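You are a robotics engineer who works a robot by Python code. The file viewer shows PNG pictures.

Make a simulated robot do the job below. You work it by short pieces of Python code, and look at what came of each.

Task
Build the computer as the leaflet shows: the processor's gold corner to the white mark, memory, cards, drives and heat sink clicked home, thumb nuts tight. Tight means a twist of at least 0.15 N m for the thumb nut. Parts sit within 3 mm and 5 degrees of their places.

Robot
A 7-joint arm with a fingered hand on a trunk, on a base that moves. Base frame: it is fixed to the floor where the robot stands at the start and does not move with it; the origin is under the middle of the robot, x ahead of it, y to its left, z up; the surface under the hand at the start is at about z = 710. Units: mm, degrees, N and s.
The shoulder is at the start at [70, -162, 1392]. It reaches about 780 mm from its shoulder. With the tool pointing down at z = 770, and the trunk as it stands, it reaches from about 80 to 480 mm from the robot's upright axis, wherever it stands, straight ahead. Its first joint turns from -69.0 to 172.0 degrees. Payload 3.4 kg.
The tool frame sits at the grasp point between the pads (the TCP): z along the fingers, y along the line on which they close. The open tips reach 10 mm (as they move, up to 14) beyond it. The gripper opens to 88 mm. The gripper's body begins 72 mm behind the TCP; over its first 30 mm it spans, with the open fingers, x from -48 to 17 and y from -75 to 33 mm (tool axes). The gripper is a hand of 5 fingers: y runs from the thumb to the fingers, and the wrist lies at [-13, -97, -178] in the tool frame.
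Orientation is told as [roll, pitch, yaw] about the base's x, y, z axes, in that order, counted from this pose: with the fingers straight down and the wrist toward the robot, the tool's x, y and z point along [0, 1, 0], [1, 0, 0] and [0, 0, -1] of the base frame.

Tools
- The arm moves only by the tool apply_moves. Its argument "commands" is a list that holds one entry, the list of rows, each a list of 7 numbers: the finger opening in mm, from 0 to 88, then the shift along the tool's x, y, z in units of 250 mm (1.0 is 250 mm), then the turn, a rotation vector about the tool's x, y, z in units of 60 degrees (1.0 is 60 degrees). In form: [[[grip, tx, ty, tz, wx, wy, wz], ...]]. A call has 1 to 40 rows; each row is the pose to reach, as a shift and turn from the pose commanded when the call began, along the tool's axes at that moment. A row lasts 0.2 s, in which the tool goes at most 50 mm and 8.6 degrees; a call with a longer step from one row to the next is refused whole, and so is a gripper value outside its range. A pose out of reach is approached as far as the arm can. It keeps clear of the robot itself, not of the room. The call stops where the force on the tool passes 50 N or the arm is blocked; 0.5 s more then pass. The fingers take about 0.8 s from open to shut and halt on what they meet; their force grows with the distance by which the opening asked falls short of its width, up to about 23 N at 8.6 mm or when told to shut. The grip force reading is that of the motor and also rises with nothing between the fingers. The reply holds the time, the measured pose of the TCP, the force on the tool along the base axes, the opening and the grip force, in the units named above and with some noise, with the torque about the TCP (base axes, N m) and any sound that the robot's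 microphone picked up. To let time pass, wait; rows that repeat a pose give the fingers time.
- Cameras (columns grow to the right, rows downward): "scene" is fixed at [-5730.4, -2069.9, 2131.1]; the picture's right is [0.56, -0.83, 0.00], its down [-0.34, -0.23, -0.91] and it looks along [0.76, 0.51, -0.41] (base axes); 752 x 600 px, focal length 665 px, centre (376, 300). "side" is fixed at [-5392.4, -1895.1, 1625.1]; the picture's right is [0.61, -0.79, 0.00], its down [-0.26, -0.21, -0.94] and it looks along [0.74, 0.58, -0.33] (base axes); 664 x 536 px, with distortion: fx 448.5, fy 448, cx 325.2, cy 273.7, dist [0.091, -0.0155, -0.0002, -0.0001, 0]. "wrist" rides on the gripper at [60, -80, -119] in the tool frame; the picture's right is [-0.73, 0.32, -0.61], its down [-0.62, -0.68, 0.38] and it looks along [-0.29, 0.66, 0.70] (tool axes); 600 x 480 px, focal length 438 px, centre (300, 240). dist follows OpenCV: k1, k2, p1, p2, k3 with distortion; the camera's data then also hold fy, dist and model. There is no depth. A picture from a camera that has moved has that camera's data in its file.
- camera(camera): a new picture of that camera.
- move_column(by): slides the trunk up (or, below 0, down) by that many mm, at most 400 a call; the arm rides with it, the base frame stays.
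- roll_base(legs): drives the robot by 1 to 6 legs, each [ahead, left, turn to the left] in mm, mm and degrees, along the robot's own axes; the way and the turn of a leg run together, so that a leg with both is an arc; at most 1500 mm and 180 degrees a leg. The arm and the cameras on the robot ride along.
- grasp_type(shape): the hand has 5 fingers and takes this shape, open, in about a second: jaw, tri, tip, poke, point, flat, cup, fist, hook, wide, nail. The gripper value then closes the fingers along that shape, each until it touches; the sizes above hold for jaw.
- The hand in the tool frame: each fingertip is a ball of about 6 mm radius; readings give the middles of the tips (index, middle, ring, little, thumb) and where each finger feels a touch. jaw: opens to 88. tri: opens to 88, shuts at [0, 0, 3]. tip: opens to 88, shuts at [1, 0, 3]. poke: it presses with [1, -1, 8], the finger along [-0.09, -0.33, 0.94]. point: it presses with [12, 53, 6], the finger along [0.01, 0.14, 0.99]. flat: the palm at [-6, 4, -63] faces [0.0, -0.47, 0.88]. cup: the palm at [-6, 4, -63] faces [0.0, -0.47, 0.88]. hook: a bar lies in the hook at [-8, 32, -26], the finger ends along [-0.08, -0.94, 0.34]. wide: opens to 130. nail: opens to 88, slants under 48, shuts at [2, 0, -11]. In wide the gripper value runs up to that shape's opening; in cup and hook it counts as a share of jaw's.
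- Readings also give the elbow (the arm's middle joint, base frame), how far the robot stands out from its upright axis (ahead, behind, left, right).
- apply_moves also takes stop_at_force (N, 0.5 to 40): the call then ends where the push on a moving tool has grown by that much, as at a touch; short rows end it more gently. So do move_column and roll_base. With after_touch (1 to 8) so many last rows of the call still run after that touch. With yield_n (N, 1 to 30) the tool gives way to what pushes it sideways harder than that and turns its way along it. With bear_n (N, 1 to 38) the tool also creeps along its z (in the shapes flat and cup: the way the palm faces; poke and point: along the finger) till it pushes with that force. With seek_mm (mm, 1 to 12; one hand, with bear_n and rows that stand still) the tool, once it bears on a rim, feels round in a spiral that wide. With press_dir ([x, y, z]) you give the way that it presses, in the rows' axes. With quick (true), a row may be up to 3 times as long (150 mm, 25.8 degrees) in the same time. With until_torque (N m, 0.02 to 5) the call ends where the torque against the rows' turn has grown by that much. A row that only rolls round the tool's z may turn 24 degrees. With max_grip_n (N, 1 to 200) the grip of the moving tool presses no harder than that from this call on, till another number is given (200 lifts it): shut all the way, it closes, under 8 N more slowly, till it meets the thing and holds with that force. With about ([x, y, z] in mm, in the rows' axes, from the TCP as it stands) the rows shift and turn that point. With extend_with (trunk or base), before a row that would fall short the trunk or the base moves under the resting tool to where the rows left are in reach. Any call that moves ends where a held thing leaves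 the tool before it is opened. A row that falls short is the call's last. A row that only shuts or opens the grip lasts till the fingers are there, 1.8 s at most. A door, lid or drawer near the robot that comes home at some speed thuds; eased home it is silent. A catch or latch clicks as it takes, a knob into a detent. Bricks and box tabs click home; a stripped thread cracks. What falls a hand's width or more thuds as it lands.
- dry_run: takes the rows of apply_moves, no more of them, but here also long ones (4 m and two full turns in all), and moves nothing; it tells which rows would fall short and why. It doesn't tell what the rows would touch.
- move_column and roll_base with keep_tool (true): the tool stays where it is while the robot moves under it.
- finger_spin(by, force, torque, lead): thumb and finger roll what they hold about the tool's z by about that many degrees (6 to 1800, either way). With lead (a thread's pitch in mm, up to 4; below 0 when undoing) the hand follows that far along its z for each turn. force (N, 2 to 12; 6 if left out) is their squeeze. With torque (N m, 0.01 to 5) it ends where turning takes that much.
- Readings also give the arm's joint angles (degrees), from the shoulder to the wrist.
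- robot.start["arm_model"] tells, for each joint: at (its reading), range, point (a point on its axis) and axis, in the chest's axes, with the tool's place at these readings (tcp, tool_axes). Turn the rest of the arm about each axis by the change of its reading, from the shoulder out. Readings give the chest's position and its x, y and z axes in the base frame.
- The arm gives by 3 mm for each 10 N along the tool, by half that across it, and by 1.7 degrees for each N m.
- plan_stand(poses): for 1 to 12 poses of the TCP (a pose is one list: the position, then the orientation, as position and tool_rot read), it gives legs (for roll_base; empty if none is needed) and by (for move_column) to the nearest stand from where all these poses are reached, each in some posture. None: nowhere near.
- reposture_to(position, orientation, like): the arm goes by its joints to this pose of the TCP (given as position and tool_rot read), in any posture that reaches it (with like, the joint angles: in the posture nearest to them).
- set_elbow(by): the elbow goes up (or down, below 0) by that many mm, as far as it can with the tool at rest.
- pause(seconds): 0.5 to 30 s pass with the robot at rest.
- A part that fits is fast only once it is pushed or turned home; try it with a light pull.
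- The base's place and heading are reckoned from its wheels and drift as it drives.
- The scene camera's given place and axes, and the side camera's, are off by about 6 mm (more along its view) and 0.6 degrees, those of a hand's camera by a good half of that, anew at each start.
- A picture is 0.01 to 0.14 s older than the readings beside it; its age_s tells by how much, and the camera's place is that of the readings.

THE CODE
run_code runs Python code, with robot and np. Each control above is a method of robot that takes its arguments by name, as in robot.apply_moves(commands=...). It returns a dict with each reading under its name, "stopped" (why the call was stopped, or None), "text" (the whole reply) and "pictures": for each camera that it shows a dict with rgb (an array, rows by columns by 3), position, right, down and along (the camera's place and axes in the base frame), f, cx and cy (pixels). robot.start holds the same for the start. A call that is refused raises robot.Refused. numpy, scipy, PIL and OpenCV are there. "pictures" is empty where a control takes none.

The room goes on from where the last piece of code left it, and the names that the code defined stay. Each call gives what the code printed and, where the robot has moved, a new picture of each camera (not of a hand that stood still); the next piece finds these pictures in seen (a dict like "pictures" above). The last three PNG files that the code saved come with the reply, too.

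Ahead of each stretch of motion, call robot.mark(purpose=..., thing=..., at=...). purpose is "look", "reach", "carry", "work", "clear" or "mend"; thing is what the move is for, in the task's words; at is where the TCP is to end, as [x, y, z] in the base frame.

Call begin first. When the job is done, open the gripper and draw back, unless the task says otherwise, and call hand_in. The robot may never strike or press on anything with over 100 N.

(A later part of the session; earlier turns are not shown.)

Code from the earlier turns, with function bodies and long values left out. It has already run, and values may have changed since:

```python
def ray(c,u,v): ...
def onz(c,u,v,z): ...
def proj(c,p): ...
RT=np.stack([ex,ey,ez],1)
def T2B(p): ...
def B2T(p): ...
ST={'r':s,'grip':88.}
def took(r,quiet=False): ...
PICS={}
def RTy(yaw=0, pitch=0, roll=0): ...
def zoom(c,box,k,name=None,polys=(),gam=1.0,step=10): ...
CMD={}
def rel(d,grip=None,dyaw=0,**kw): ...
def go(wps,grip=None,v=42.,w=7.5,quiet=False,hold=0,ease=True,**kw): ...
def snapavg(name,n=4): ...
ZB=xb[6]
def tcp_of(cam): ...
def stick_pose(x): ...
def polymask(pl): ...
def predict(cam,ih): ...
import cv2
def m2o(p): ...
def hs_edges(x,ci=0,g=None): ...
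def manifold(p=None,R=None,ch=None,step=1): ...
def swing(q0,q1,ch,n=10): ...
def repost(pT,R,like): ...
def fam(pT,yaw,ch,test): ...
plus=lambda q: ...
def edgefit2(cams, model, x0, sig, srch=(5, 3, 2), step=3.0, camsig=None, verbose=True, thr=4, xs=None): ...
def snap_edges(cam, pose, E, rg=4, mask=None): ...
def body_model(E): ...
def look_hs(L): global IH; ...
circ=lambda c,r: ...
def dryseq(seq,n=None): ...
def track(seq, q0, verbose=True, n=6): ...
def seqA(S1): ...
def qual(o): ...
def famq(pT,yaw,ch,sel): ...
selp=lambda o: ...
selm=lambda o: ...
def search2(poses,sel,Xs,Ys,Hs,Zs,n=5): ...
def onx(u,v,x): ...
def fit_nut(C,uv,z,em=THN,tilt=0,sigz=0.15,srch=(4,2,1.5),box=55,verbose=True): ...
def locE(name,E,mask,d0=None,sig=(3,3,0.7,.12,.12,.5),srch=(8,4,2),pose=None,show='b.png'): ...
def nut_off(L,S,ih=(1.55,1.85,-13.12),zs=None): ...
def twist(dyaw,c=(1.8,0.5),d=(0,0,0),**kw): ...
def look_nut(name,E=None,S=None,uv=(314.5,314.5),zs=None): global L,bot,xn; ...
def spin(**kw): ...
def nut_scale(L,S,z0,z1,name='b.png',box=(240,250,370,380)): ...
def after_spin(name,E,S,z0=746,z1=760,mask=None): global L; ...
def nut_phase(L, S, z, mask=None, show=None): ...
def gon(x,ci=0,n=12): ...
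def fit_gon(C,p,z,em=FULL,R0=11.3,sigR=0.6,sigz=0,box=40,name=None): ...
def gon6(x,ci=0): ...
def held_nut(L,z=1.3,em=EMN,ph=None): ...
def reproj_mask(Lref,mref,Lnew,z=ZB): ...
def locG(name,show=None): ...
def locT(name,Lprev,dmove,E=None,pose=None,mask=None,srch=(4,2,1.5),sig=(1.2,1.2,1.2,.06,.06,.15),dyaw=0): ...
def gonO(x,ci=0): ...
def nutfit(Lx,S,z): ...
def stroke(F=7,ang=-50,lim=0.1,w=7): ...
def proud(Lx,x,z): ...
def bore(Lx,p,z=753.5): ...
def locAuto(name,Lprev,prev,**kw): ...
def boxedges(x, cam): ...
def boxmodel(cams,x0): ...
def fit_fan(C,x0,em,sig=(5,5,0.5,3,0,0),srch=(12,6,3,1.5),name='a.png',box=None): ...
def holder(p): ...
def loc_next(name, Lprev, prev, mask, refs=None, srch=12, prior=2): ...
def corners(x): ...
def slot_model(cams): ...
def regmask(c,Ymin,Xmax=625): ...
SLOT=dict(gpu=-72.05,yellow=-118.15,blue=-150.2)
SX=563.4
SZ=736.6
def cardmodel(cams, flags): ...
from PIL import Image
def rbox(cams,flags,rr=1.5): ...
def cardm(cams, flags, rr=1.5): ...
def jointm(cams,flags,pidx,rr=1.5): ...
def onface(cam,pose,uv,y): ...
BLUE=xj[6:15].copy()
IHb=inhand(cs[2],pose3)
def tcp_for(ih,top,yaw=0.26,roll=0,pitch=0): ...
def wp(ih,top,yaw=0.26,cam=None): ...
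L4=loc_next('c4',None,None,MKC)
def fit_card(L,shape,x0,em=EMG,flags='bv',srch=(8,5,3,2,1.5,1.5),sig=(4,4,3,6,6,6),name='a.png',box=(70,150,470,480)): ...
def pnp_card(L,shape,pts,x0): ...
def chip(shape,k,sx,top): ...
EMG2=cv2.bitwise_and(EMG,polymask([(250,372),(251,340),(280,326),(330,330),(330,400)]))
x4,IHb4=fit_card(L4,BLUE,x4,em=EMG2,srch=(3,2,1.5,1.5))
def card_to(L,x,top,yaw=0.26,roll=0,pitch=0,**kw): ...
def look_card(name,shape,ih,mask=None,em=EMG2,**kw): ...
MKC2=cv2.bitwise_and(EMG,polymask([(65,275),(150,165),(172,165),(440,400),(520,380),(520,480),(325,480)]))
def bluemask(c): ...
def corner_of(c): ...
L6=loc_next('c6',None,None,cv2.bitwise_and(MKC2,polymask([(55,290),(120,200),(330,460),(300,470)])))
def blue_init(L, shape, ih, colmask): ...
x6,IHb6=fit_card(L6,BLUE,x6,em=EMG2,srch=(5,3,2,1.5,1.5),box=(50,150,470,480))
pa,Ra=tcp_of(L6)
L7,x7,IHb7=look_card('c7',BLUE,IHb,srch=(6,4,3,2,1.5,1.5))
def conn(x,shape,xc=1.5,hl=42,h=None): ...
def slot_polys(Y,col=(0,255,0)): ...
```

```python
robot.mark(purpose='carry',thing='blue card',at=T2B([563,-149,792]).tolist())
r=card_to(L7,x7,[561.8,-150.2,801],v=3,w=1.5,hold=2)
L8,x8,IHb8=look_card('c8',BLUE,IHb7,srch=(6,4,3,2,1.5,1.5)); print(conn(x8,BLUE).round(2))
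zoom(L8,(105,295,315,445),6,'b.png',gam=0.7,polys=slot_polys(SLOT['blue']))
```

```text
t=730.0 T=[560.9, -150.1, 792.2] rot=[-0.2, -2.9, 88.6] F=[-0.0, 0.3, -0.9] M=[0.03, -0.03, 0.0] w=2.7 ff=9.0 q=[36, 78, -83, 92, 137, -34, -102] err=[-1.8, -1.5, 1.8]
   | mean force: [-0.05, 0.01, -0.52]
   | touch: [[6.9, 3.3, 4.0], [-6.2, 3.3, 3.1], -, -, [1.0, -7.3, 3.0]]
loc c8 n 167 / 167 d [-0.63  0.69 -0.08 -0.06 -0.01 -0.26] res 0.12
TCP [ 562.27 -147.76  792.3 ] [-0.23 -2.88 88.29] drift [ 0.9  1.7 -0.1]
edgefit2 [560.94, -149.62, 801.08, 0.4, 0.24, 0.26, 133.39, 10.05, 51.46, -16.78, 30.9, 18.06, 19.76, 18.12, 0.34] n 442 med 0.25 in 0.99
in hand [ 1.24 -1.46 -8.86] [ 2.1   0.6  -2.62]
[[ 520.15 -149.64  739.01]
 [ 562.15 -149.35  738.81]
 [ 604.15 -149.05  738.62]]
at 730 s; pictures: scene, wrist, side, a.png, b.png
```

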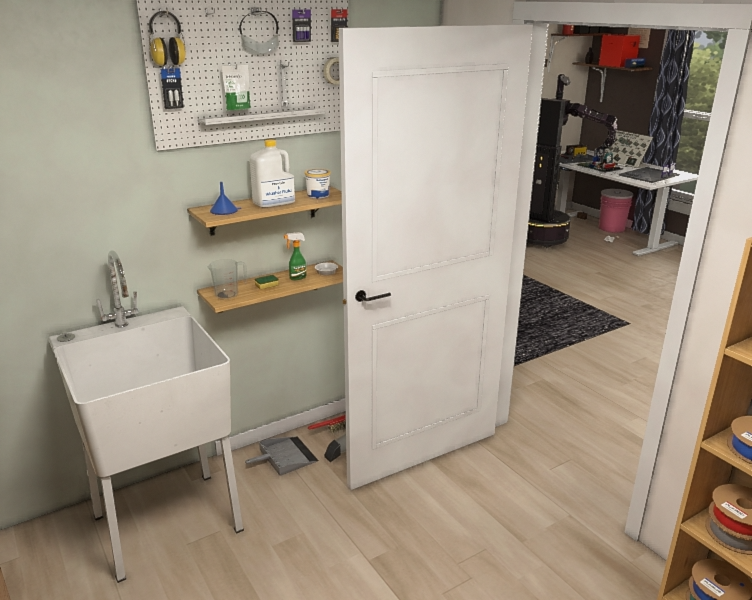

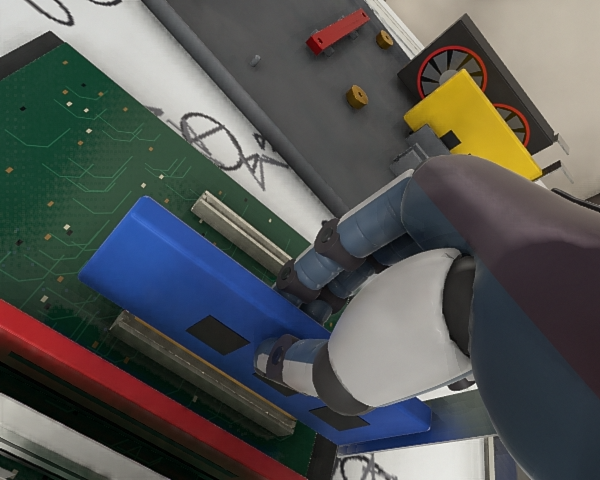

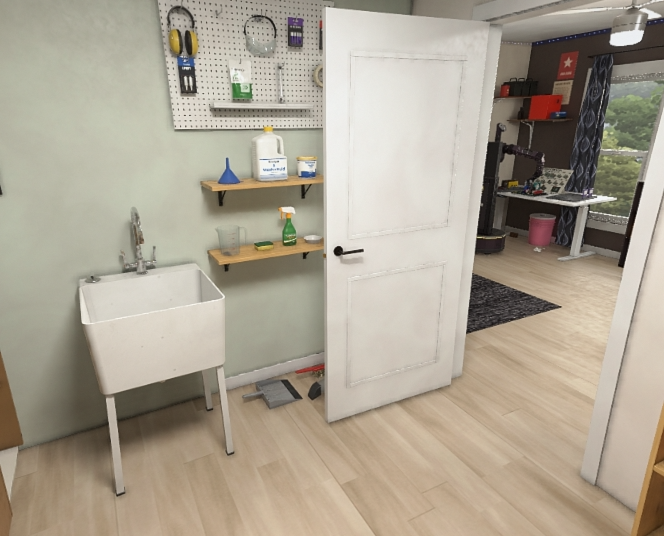

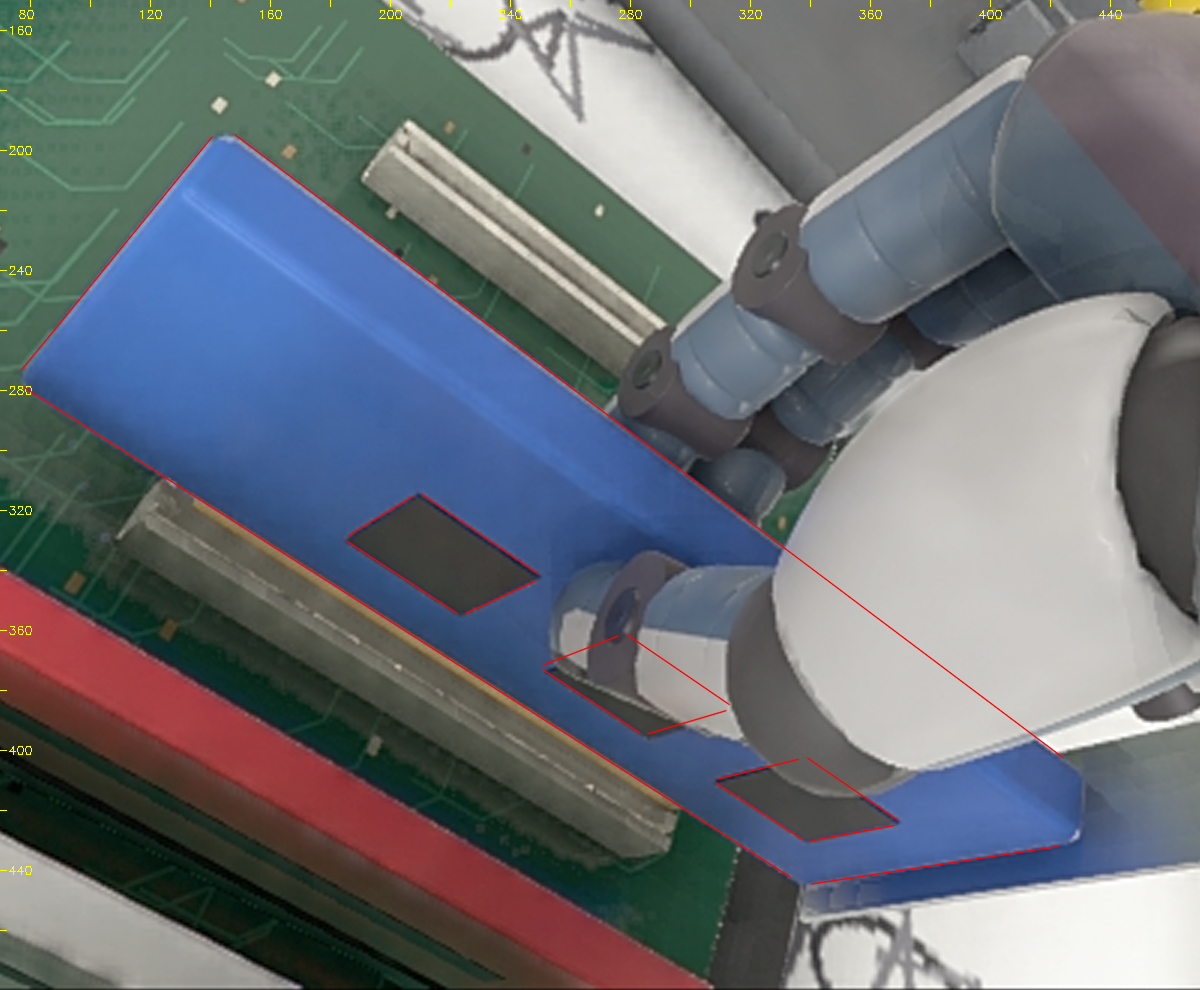

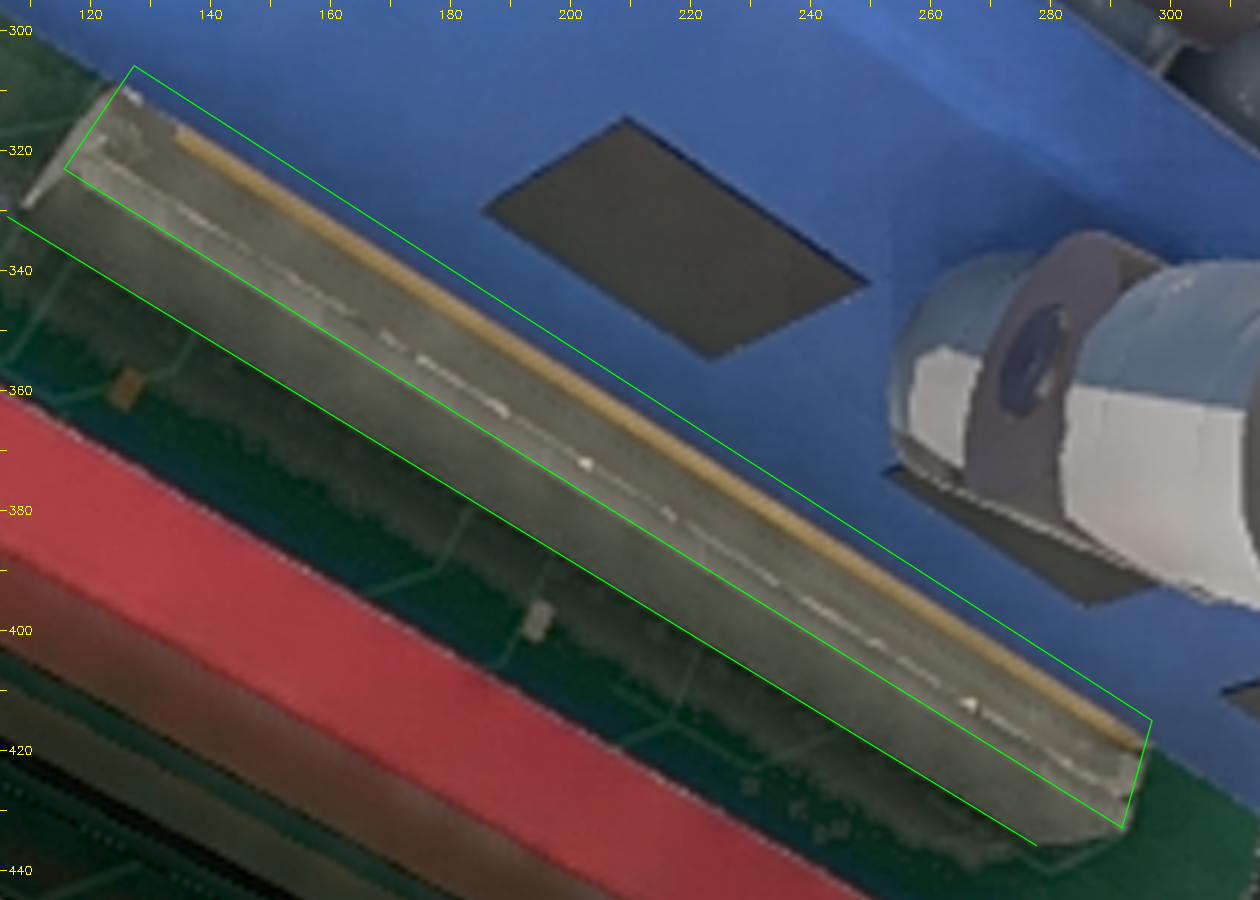

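```python
robot.mark(purpose='work',thing='blue card',at=T2B([562,-151,780]).tolist())
rel([1.2,-0.8,-1.0],v=3,quiet=True)
r=rel([0,0,-12],v=2.5,stop_at_force=3)
L9,x9,IHb9=look_card('c9',BLUE,IHb8,srch=(6,4,3,2,1.5,1.5)); print(conn(x9,BLUE).round(2))
```

```text
t=732.1 T=[561.7, -148.9, 785.0] rot=[-0.2, -2.9, 88.6] F=[0.6, 0.5, 0.0] M=[0.01, -0.02, 0.0] w=2.7 ff=9.1 q=[36, 77, -83, 90, 138, -34, -103] err=[-2.2, 0.4, 0.0]
   | touch: [[7.6, 3.2, 4.3], [-5.9, 3.6, 3.7], -, -, [0.7, -7.0, 2.4]]
   | stopped in row 5: the force on the tool changed by as much as was asked; the commanded pose now lies on the row's line, as far along as the tool got
loc c9 n 167 / 167 d [-0.65 -0.54  0.48 -0.02 -0.01 -0.31] res 0.12
TCP [ 563.26 -148.33  785.92] [-0.2  -2.87 88.29] drift [0.8 0.8 0.5]
edgefit2 [560.5, -149.42, 794.67, -0.41, -0.99, -5.85, 133.39, 10.05, 51.46, -16.78, 30.9, 18.06, 19.76, 18.12, 0.34] n 439 med 0.25 in 0.99
in hand [ 2.69 -0.73 -8.8 ] [ 1.59 -5.58 -3.86]
[[ 526.55 -150.25  728.61]
 [ 568.33 -150.55  732.89]
 [ 610.11 -150.84  737.17]]
at 732 s; pictures: scene, wrist, side, a.png
```

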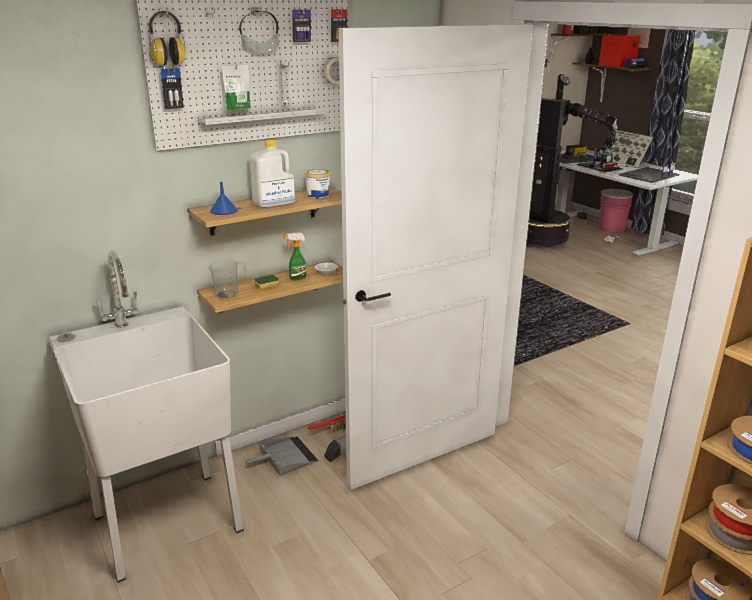

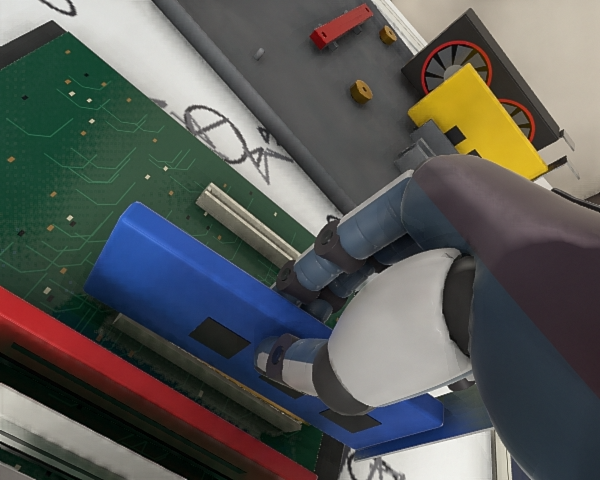

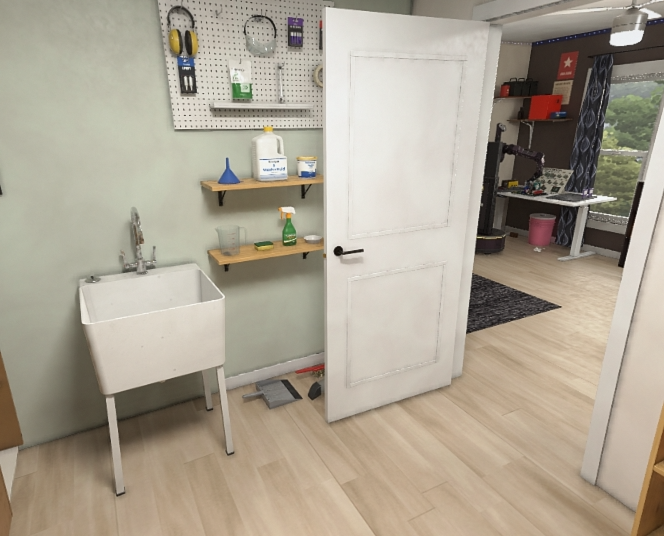

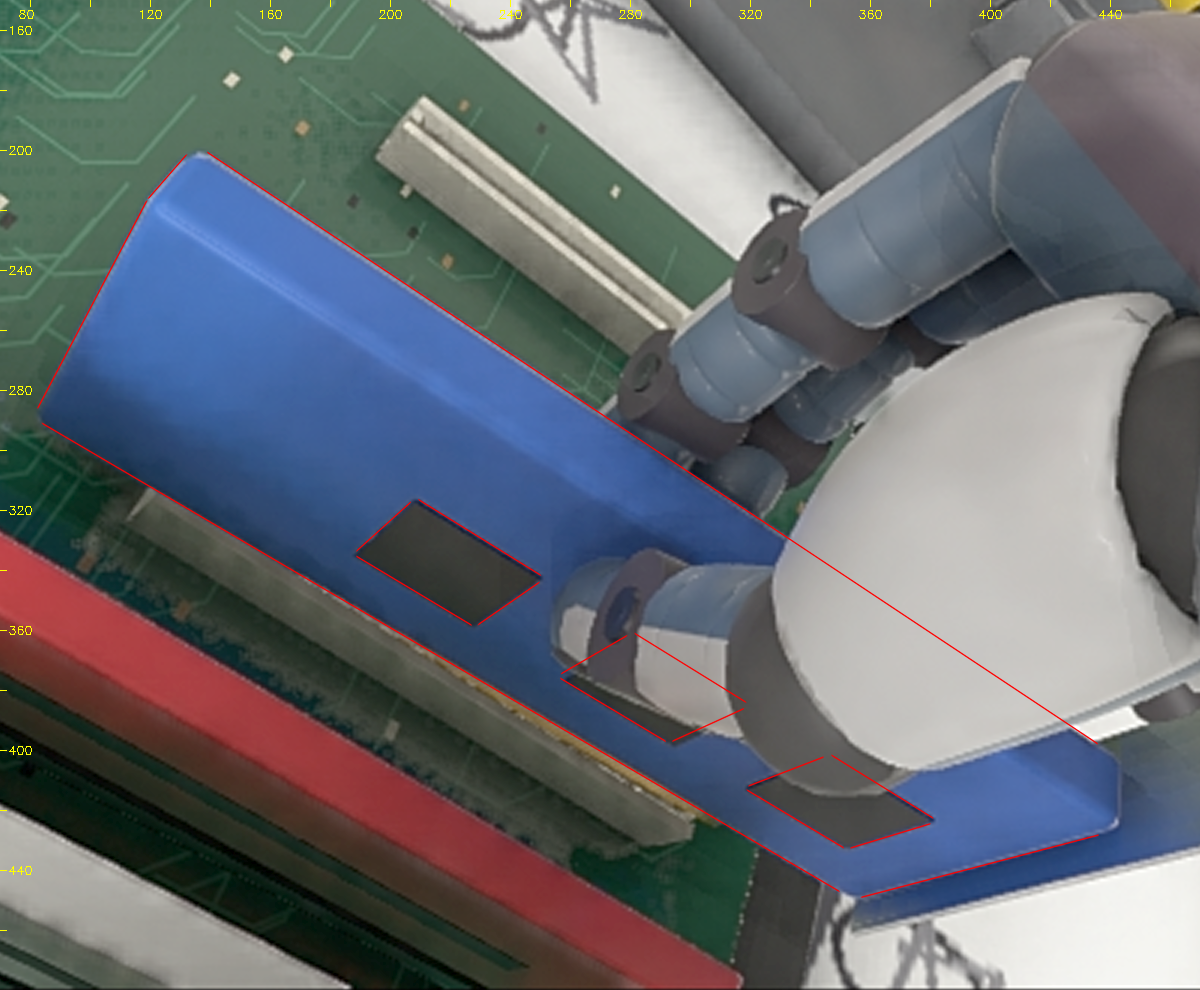

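```python
a=zoom(L8,(115,300,155,335),16,None,gam=0.6,step=5); b=zoom(L8,(270,403,310,438),16,None,gam=0.6,step=5); Image.fromarray(np.hstack([a,b])).save('a.png')
a=zoom(L4,(130,295,170,330),16,None,gam=0.6,step=5); b=zoom(L9,(278,403,318,438),16,None,gam=0.6,step=5); Image.fromarray(np.hstack([a,b])).save('b.png')
L5_=PICS['c5']['loc']; b=zoom(L5_,(270,398,310,433),16,None,gam=0.6,step=5); a=zoom(L4,(265,412,305,447),16,None,gam=0.6,step=5); Image.fromarray(np.hstack([a,b])).save('c.png')
```

```text
at 732 s; pictures: a.png, b.png, c.png
```

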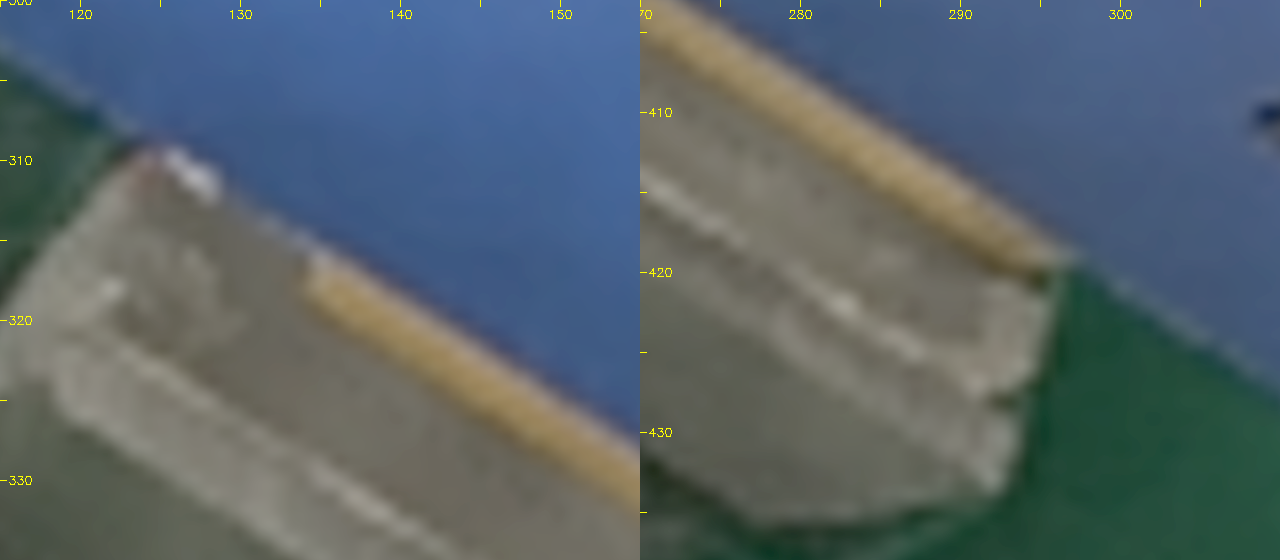

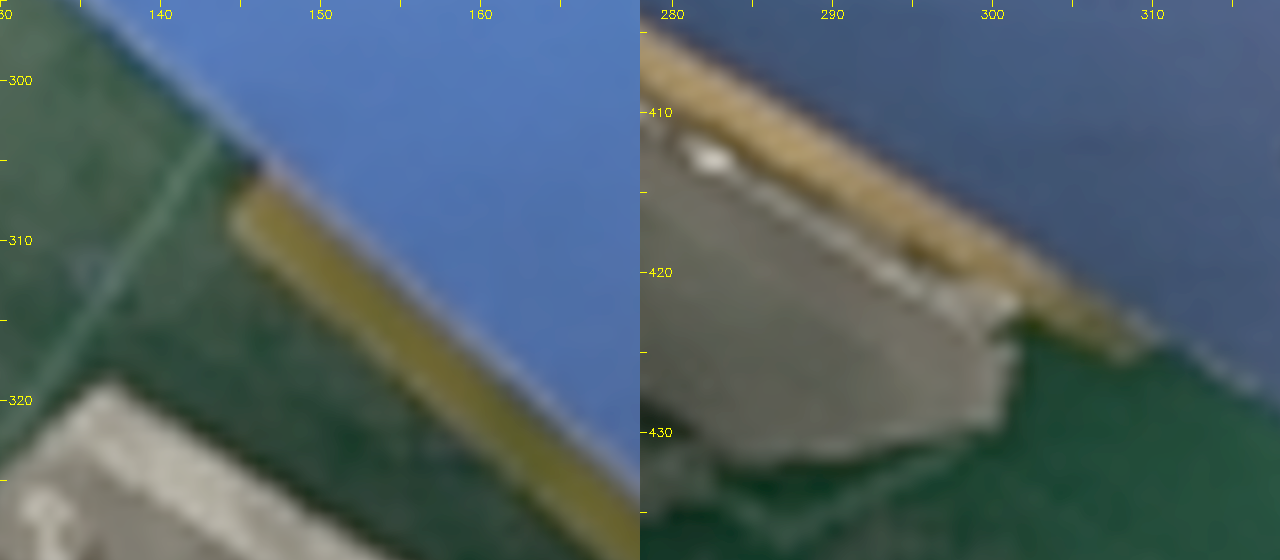

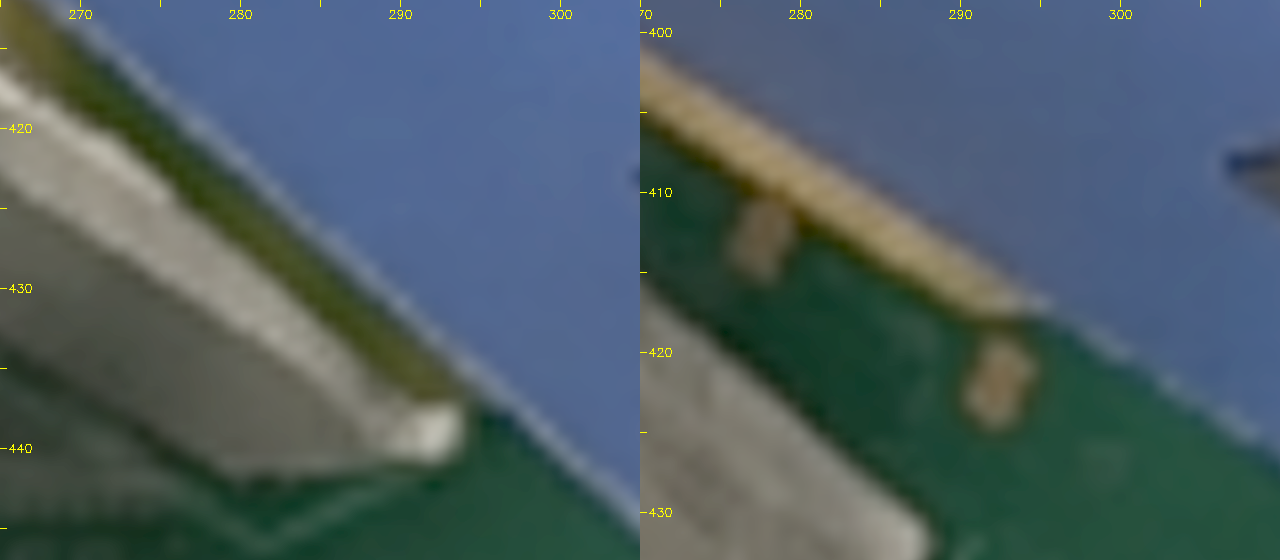

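```python
def ondepth(cam,pose,uv,h):
    o,R=pose; d=ray(cam,*uv); n=RT@R[:,2]; p0=T2B(o+R@[0,0,-h]); P=B2T(cam['position']+d*((p0-cam['position'])@n)/(d@n)); return R.T@(P-o)
for nm,L,x,uv in [('8n',L8,x8,(133.5,318.6)),('8f',L8,x8,(292.5,420.5)),('4n',L4,x4,(144.2,308.9)),('9f',L9,x9,(307.7,426))]:
    print(nm,[ondepth(L,stick_pose(x),uv,h).round(2) for h in (61,62.3,63.5)])
# slot ends as seen now
for L,uv in [(L8,(292.3,433.5)),(L8,(296,421.5)),(L8,(290.8,427.5)),(L8,(291.5,421)),(L8,(123.5,309)),(L9,(300.3,429.5)),(L4,(136.5,318.7)),(L4,(293,440.7))]: print(B2T(onz(L,*uv,SZ)).round(2))
```

```text
8n [array([-39.66,  -1.32, -61.  ]), array([-39.45,  -0.71, -62.3 ]), array([-39.26,  -0.14, -63.5 ])]
8f [array([ 45.73,  -1.67, -61.  ]), array([ 46.6 ,  -1.06, -62.3 ]), array([ 47.4 ,  -0.49, -63.5 ])]
4n [array([-39.71,  -0.71, -61.  ]), array([-39.66,   0.03, -62.3 ]), array([-39.61,   0.72, -63.5 ])]
9f [array([ 46.13,  -1.26, -61.  ]), array([ 46.87,  -0.64, -62.3 ]), array([ 47.55,  -0.06, -63.5 ])]
[ 610.4  -154.45  736.6 ]
[ 610.58 -148.64  736.6 ]
[ 608.71 -152.43  736.6 ]
[ 608.09 -149.62  736.6 ]
[ 516.16 -148.1   736.6 ]
[ 610.64 -154.36  736.6 ]
[ 516.71 -146.09  736.6 ]
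[ 610.65 -154.54  736.6 ]
at 732 s; pictures: none, as the robot has not moved
```

```python
robot.mark(purpose='mend',thing='blue card',at=T2B([562,-148,792]).tolist())
XC=3.6; SX=563.5
def conn(x,shape,xc=3.6,hl=43.1,h=None):
    o,R=stick_pose(x[:6]); h=shape[2]+10.8 if h is None else h; return np.array([o+R@[xc+s*hl,0,-h] for s in(-1,0,1)])
r=card_to(L9,x9,[SX-XC,-150.2,800.3],yaw=0.0,roll=-0.3,v=3,w=1.5,hold=2)
L10,x10,IHb10=look_card('c10',BLUE,IHb9,srch=(6,4,3,2,1.5,1.5)); print(conn(x10,BLUE).round(2))
zoom(L10,(105,295,325,445),6,'b.png',gam=0.7,polys=slot_polys(SLOT['blue']))
```

```text
t=733.6 T=[562.9, -150.3, 789.9] rot=[5.7, -3.7, 88.8] F=[-0.2, -0.7, -1.2] M=[-0.01, 0.01, -0.03] w=2.7 ff=9.3 q=[38, 75, -83, 86, 137, -42, -99] err=[0.6, -0.4, -0.5]
   | mean force: [-0.3, -0.48, -0.28]
   | touch: [[8.0, 2.9, 4.7], [-6.5, 3.9, 2.8], -, -, [1.3, -6.8, 3.3]]
loc c10 n 158 / 158 d [-1.53  1.33  0.15 -0.12 -0.03 -0.32] res 0.1
TCP [ 563.22 -148.61  790.19] [ 5.69 -3.6  88.43] drift [-0.2  1.5  0. ]
edgefit2 [561.67, -149.87, 799.08, -0.58, -0.28, 1.37, 133.39, 10.05, 51.46, -16.78, 30.9, 18.06, 19.76, 18.12, 0.34] n 445 med 0.24 in 0.97
in hand [ 2.39 -0.74 -8.76] [ 0.91 -4.26 -3.96]
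[[ 520.69 -149.75  737.78]
 [ 563.78 -150.19  736.75]
 [ 606.87 -150.62  735.72]]
at 734 s; pictures: scene, wrist, side, a.png, b.png
```

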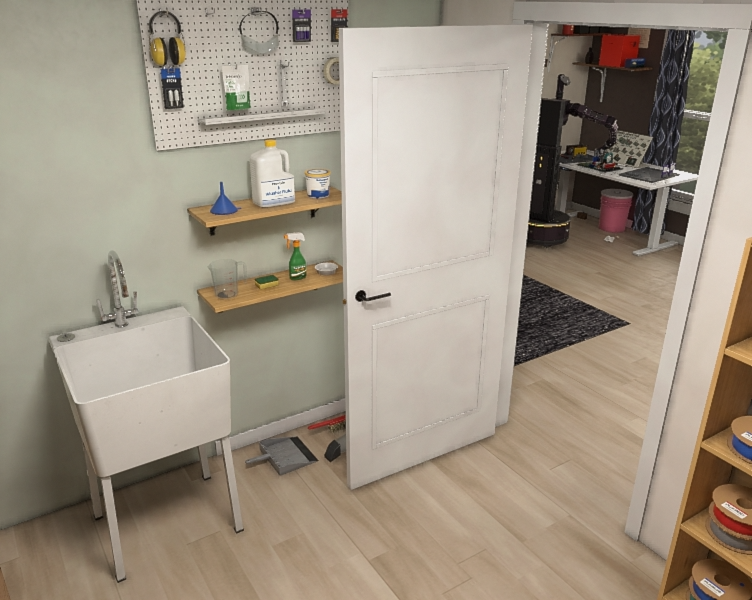

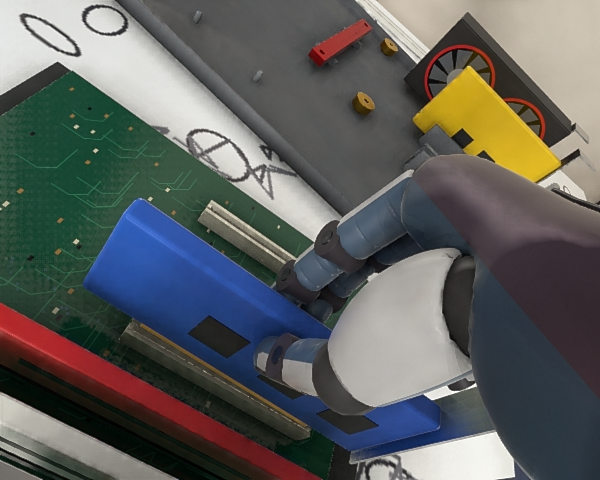

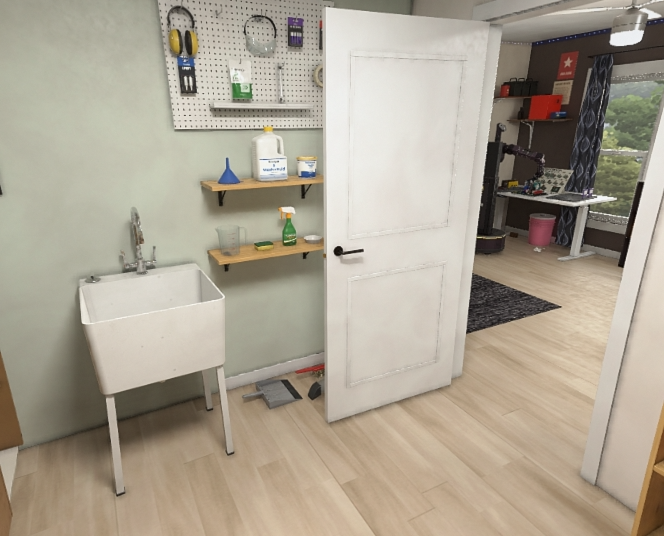

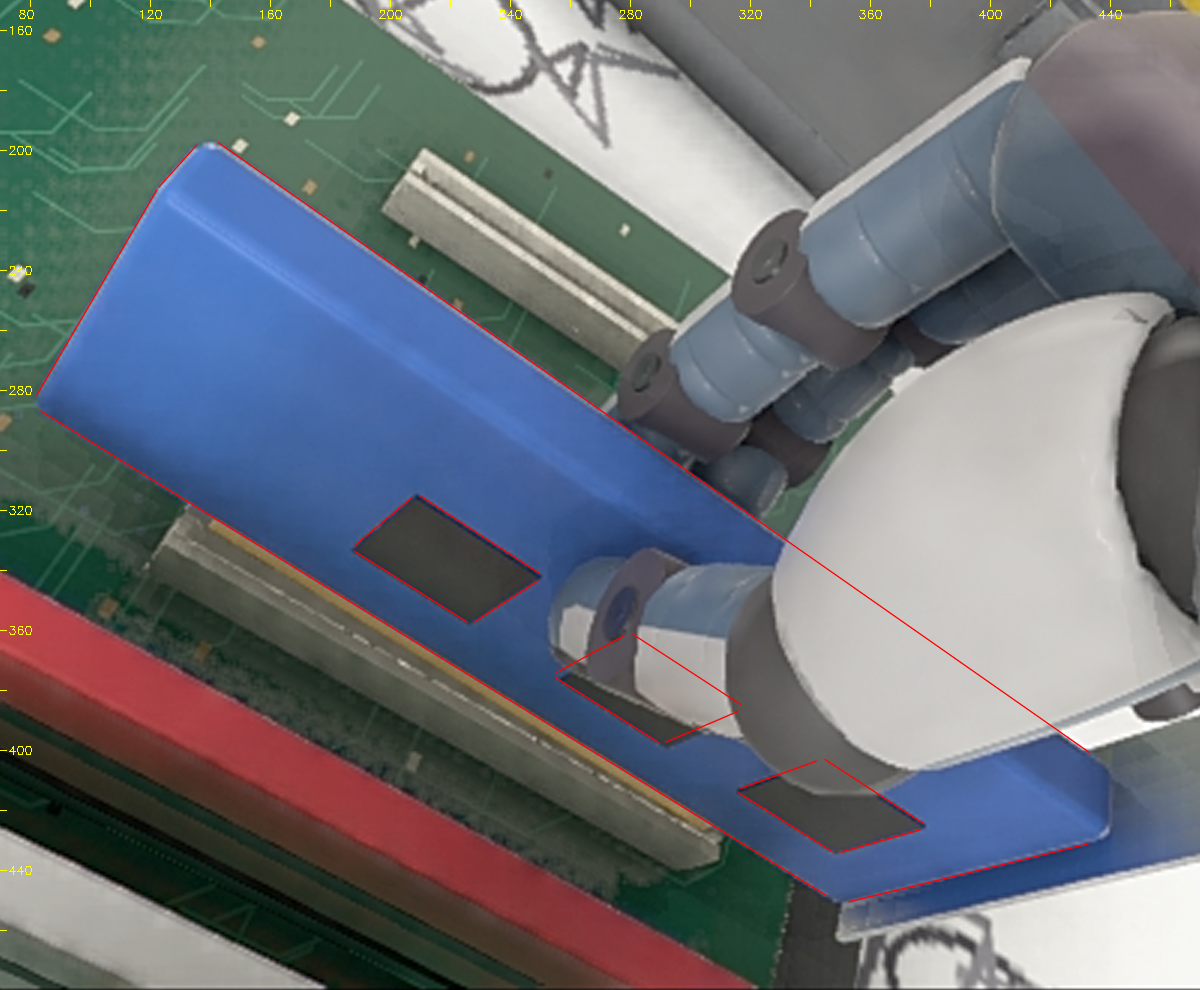

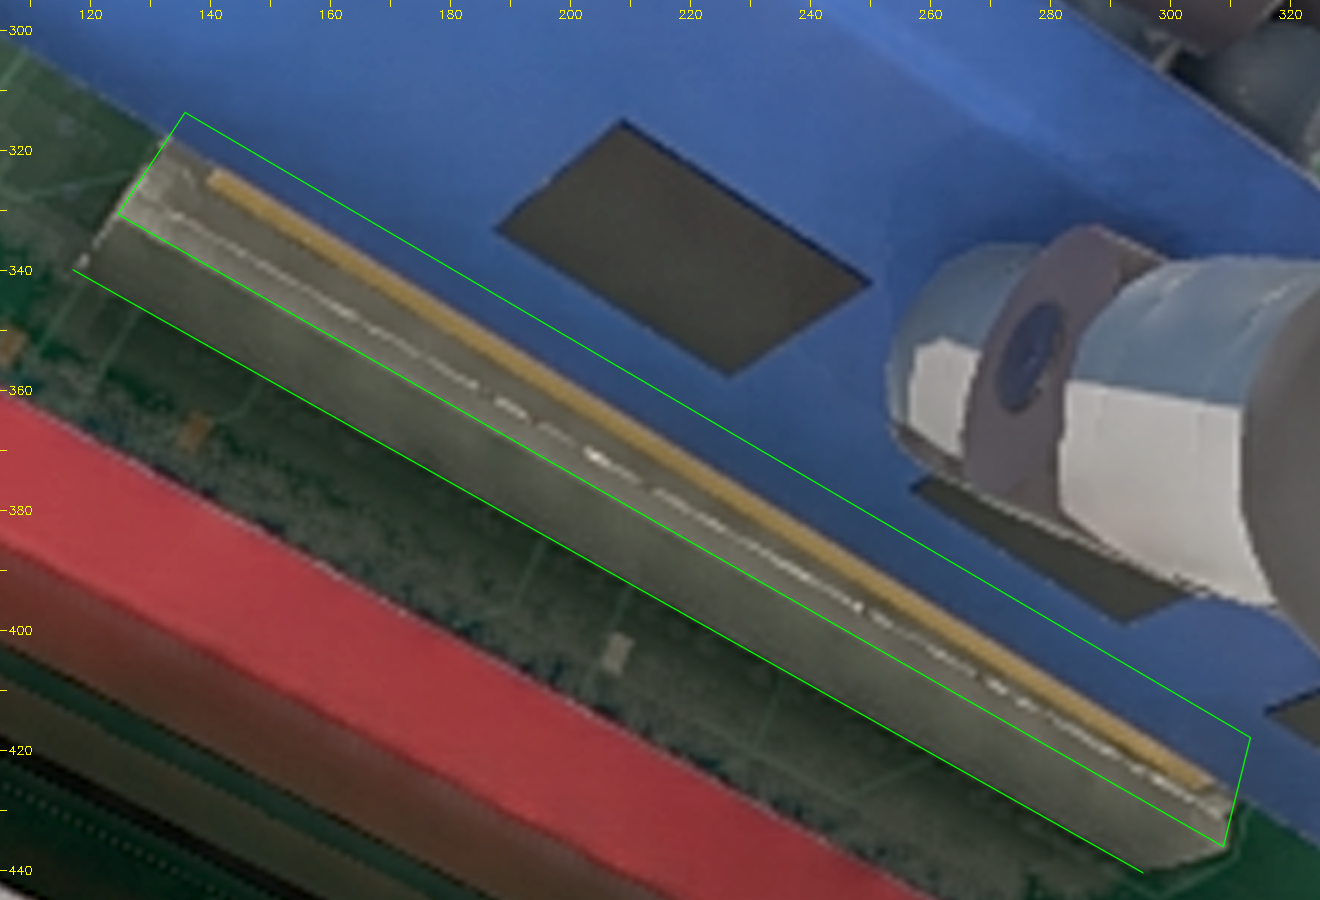

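```python
robot.mark(purpose='work',thing='blue card',at=T2B([561.5,-150,779]).tolist())
r=go([(CMD['p']+T2B([-1.5,0,-3]),None),(CMD['p']+T2B([-1.7,0,-14]),None)],v=2.5,stop_at_force=4)
L11,x11,IHb11=look_card('c11',BLUE,IHb10,srch=(6,4,3,2,1.5,1.5)); print(conn(x11,BLUE).round(2))
```

```text
t=735.0 T=[560.4, -151.7, 787.2] rot=[5.7, -3.7, 88.8] F=[1.4, -0.0, -0.1] M=[0.02, -0.04, -0.02] w=2.7 ff=8.9 q=[37, 75, -82, 86, 138, -42, -100] err=[-0.5, -1.7, 0.0]
   | touch: [[8.5, 2.6, 4.0], [-5.7, 2.8, 2.4], -, -, [1.1, -7.2, 3.1]]
   | stopped in row 4: the force on the tool changed by as much as was asked; the commanded pose now lies on the row's line, as far along as the tool got
loc c11 n 146 / 146 d [ 0.62  0.83  0.55 -0.02  0.06 -0.32] res 0.11
TCP [ 561.54 -149.69  787.94] [ 5.76 -3.67 88.43] drift [0.8 2.  0.5]
edgefit2 [559.82, -151.29, 796.87, -0.48, 1.08, -0.32, 133.39, 10.05, 51.46, -16.78, 30.9, 18.06, 19.76, 18.12, 0.34] n 439 med 0.24 in 0.97
in hand [ 2.57 -1.07 -8.81] [ 1.11 -6.   -2.7 ]
[[ 520.68 -149.79  734.4 ]
 [ 563.77 -150.15  734.64]
 [ 606.87 -150.52  734.88]]
at 735 s; pictures: scene, wrist, side, a.png
```

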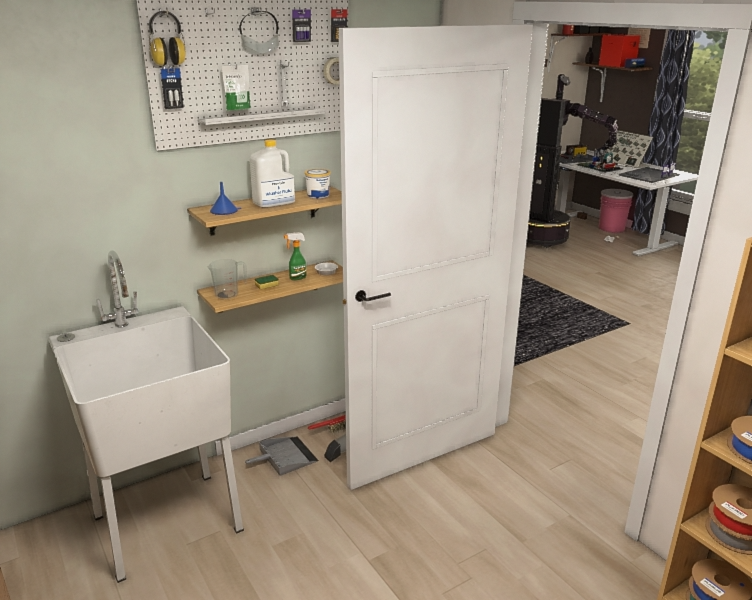

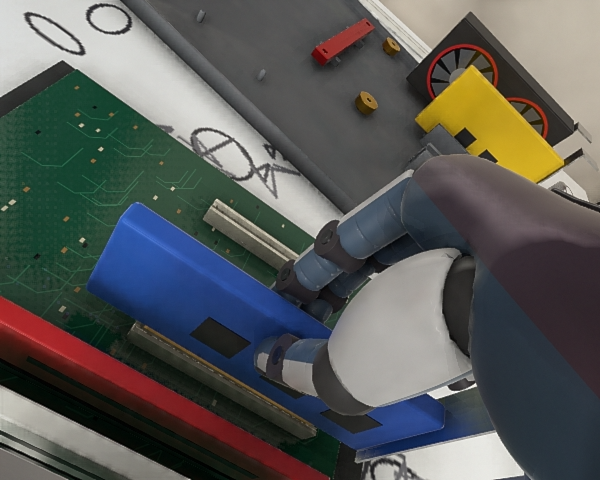

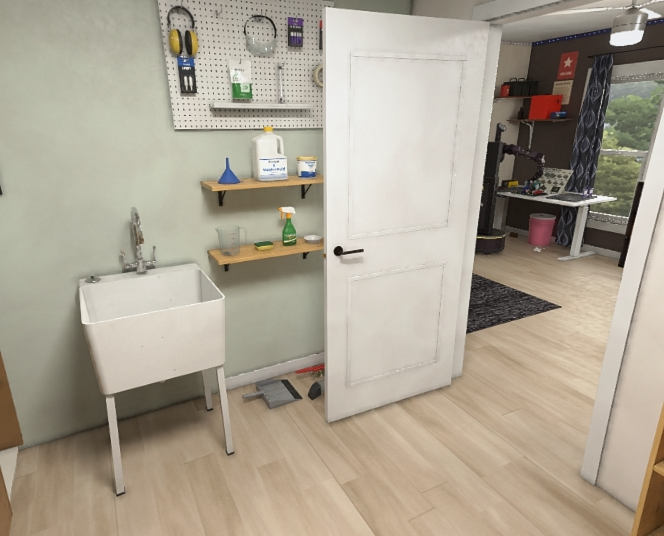

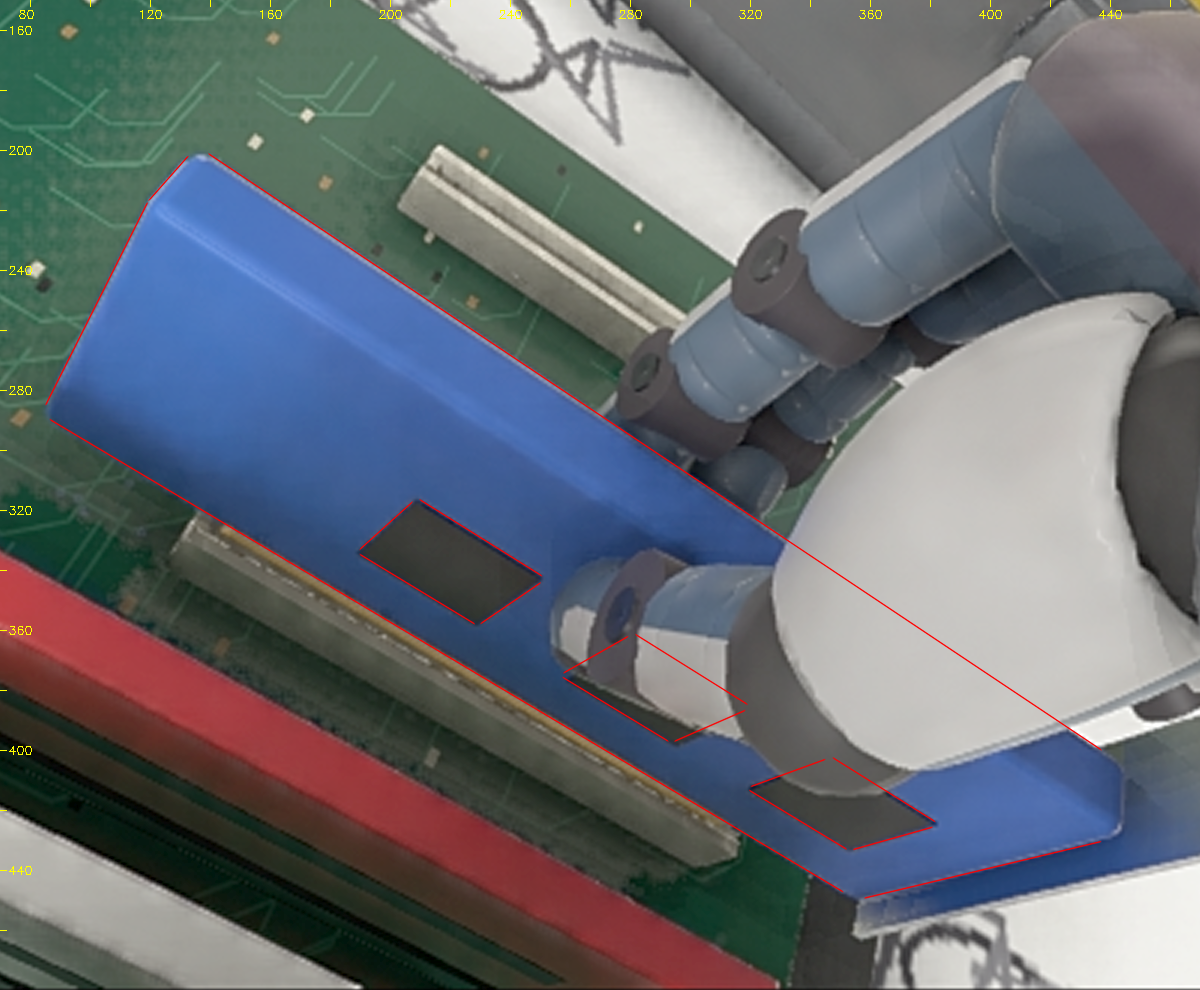

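```python
rel([0.2,1.1,-0.5],dyaw=0.6,v=3,quiet=True)
r=rel([0,0,-17],v=2.5,stop_at_force=12)
L12,x12,IHb12=look_card('c12',BLUE,IHb11,srch=(6,4,3,2,1.5,1.5)); print(conn(x12,BLUE).round(2))
```

```text
t=737.2 T=[559.9, -148.9, 783.8] rot=[5.7, -3.7, 89.2] F=[-0.1, 1.0, 1.2] M=[-0.0, 0.01, -0.01] w=2.4 ff=9.4 q=[36, 74, -82, 85, 138, -42, -100] err=[-1.1, -0.1, 0.0]
   | touch: [[8.1, 2.8, 3.4], [-6.7, 2.2, 4.2], -, -, [1.3, -7.7, 3.3]]
   | stopped in row 6: the force on the tool changed by as much as was asked; the commanded pose now lies on the row's line, as far along as the tool got
loc c12 n 159 / 159 d [-1.32 -1.44  0.04 -0.    0.06 -0.29] res 0.1
TCP [ 560.55 -148.88  783.97] [ 5.75 -3.72 88.83] drift [-0.2  0.3 -0. ]
edgefit2 [557.85, -149.93, 794.15, -0.17, -0.3, -2.27, 133.39, 10.05, 51.46, -16.78, 30.9, 18.06, 19.76, 18.12, 0.34] n 438 med 0.24 in 0.99
in hand [ 3.69 -0.44 -9.91] [ 1.16 -7.95 -4.14]
[[ 520.85 -150.15  730.37]
 [ 563.91 -150.28  732.08]
 [ 606.98 -150.4   733.79]]
at 737 s; pictures: scene, wrist, side, a.png
```

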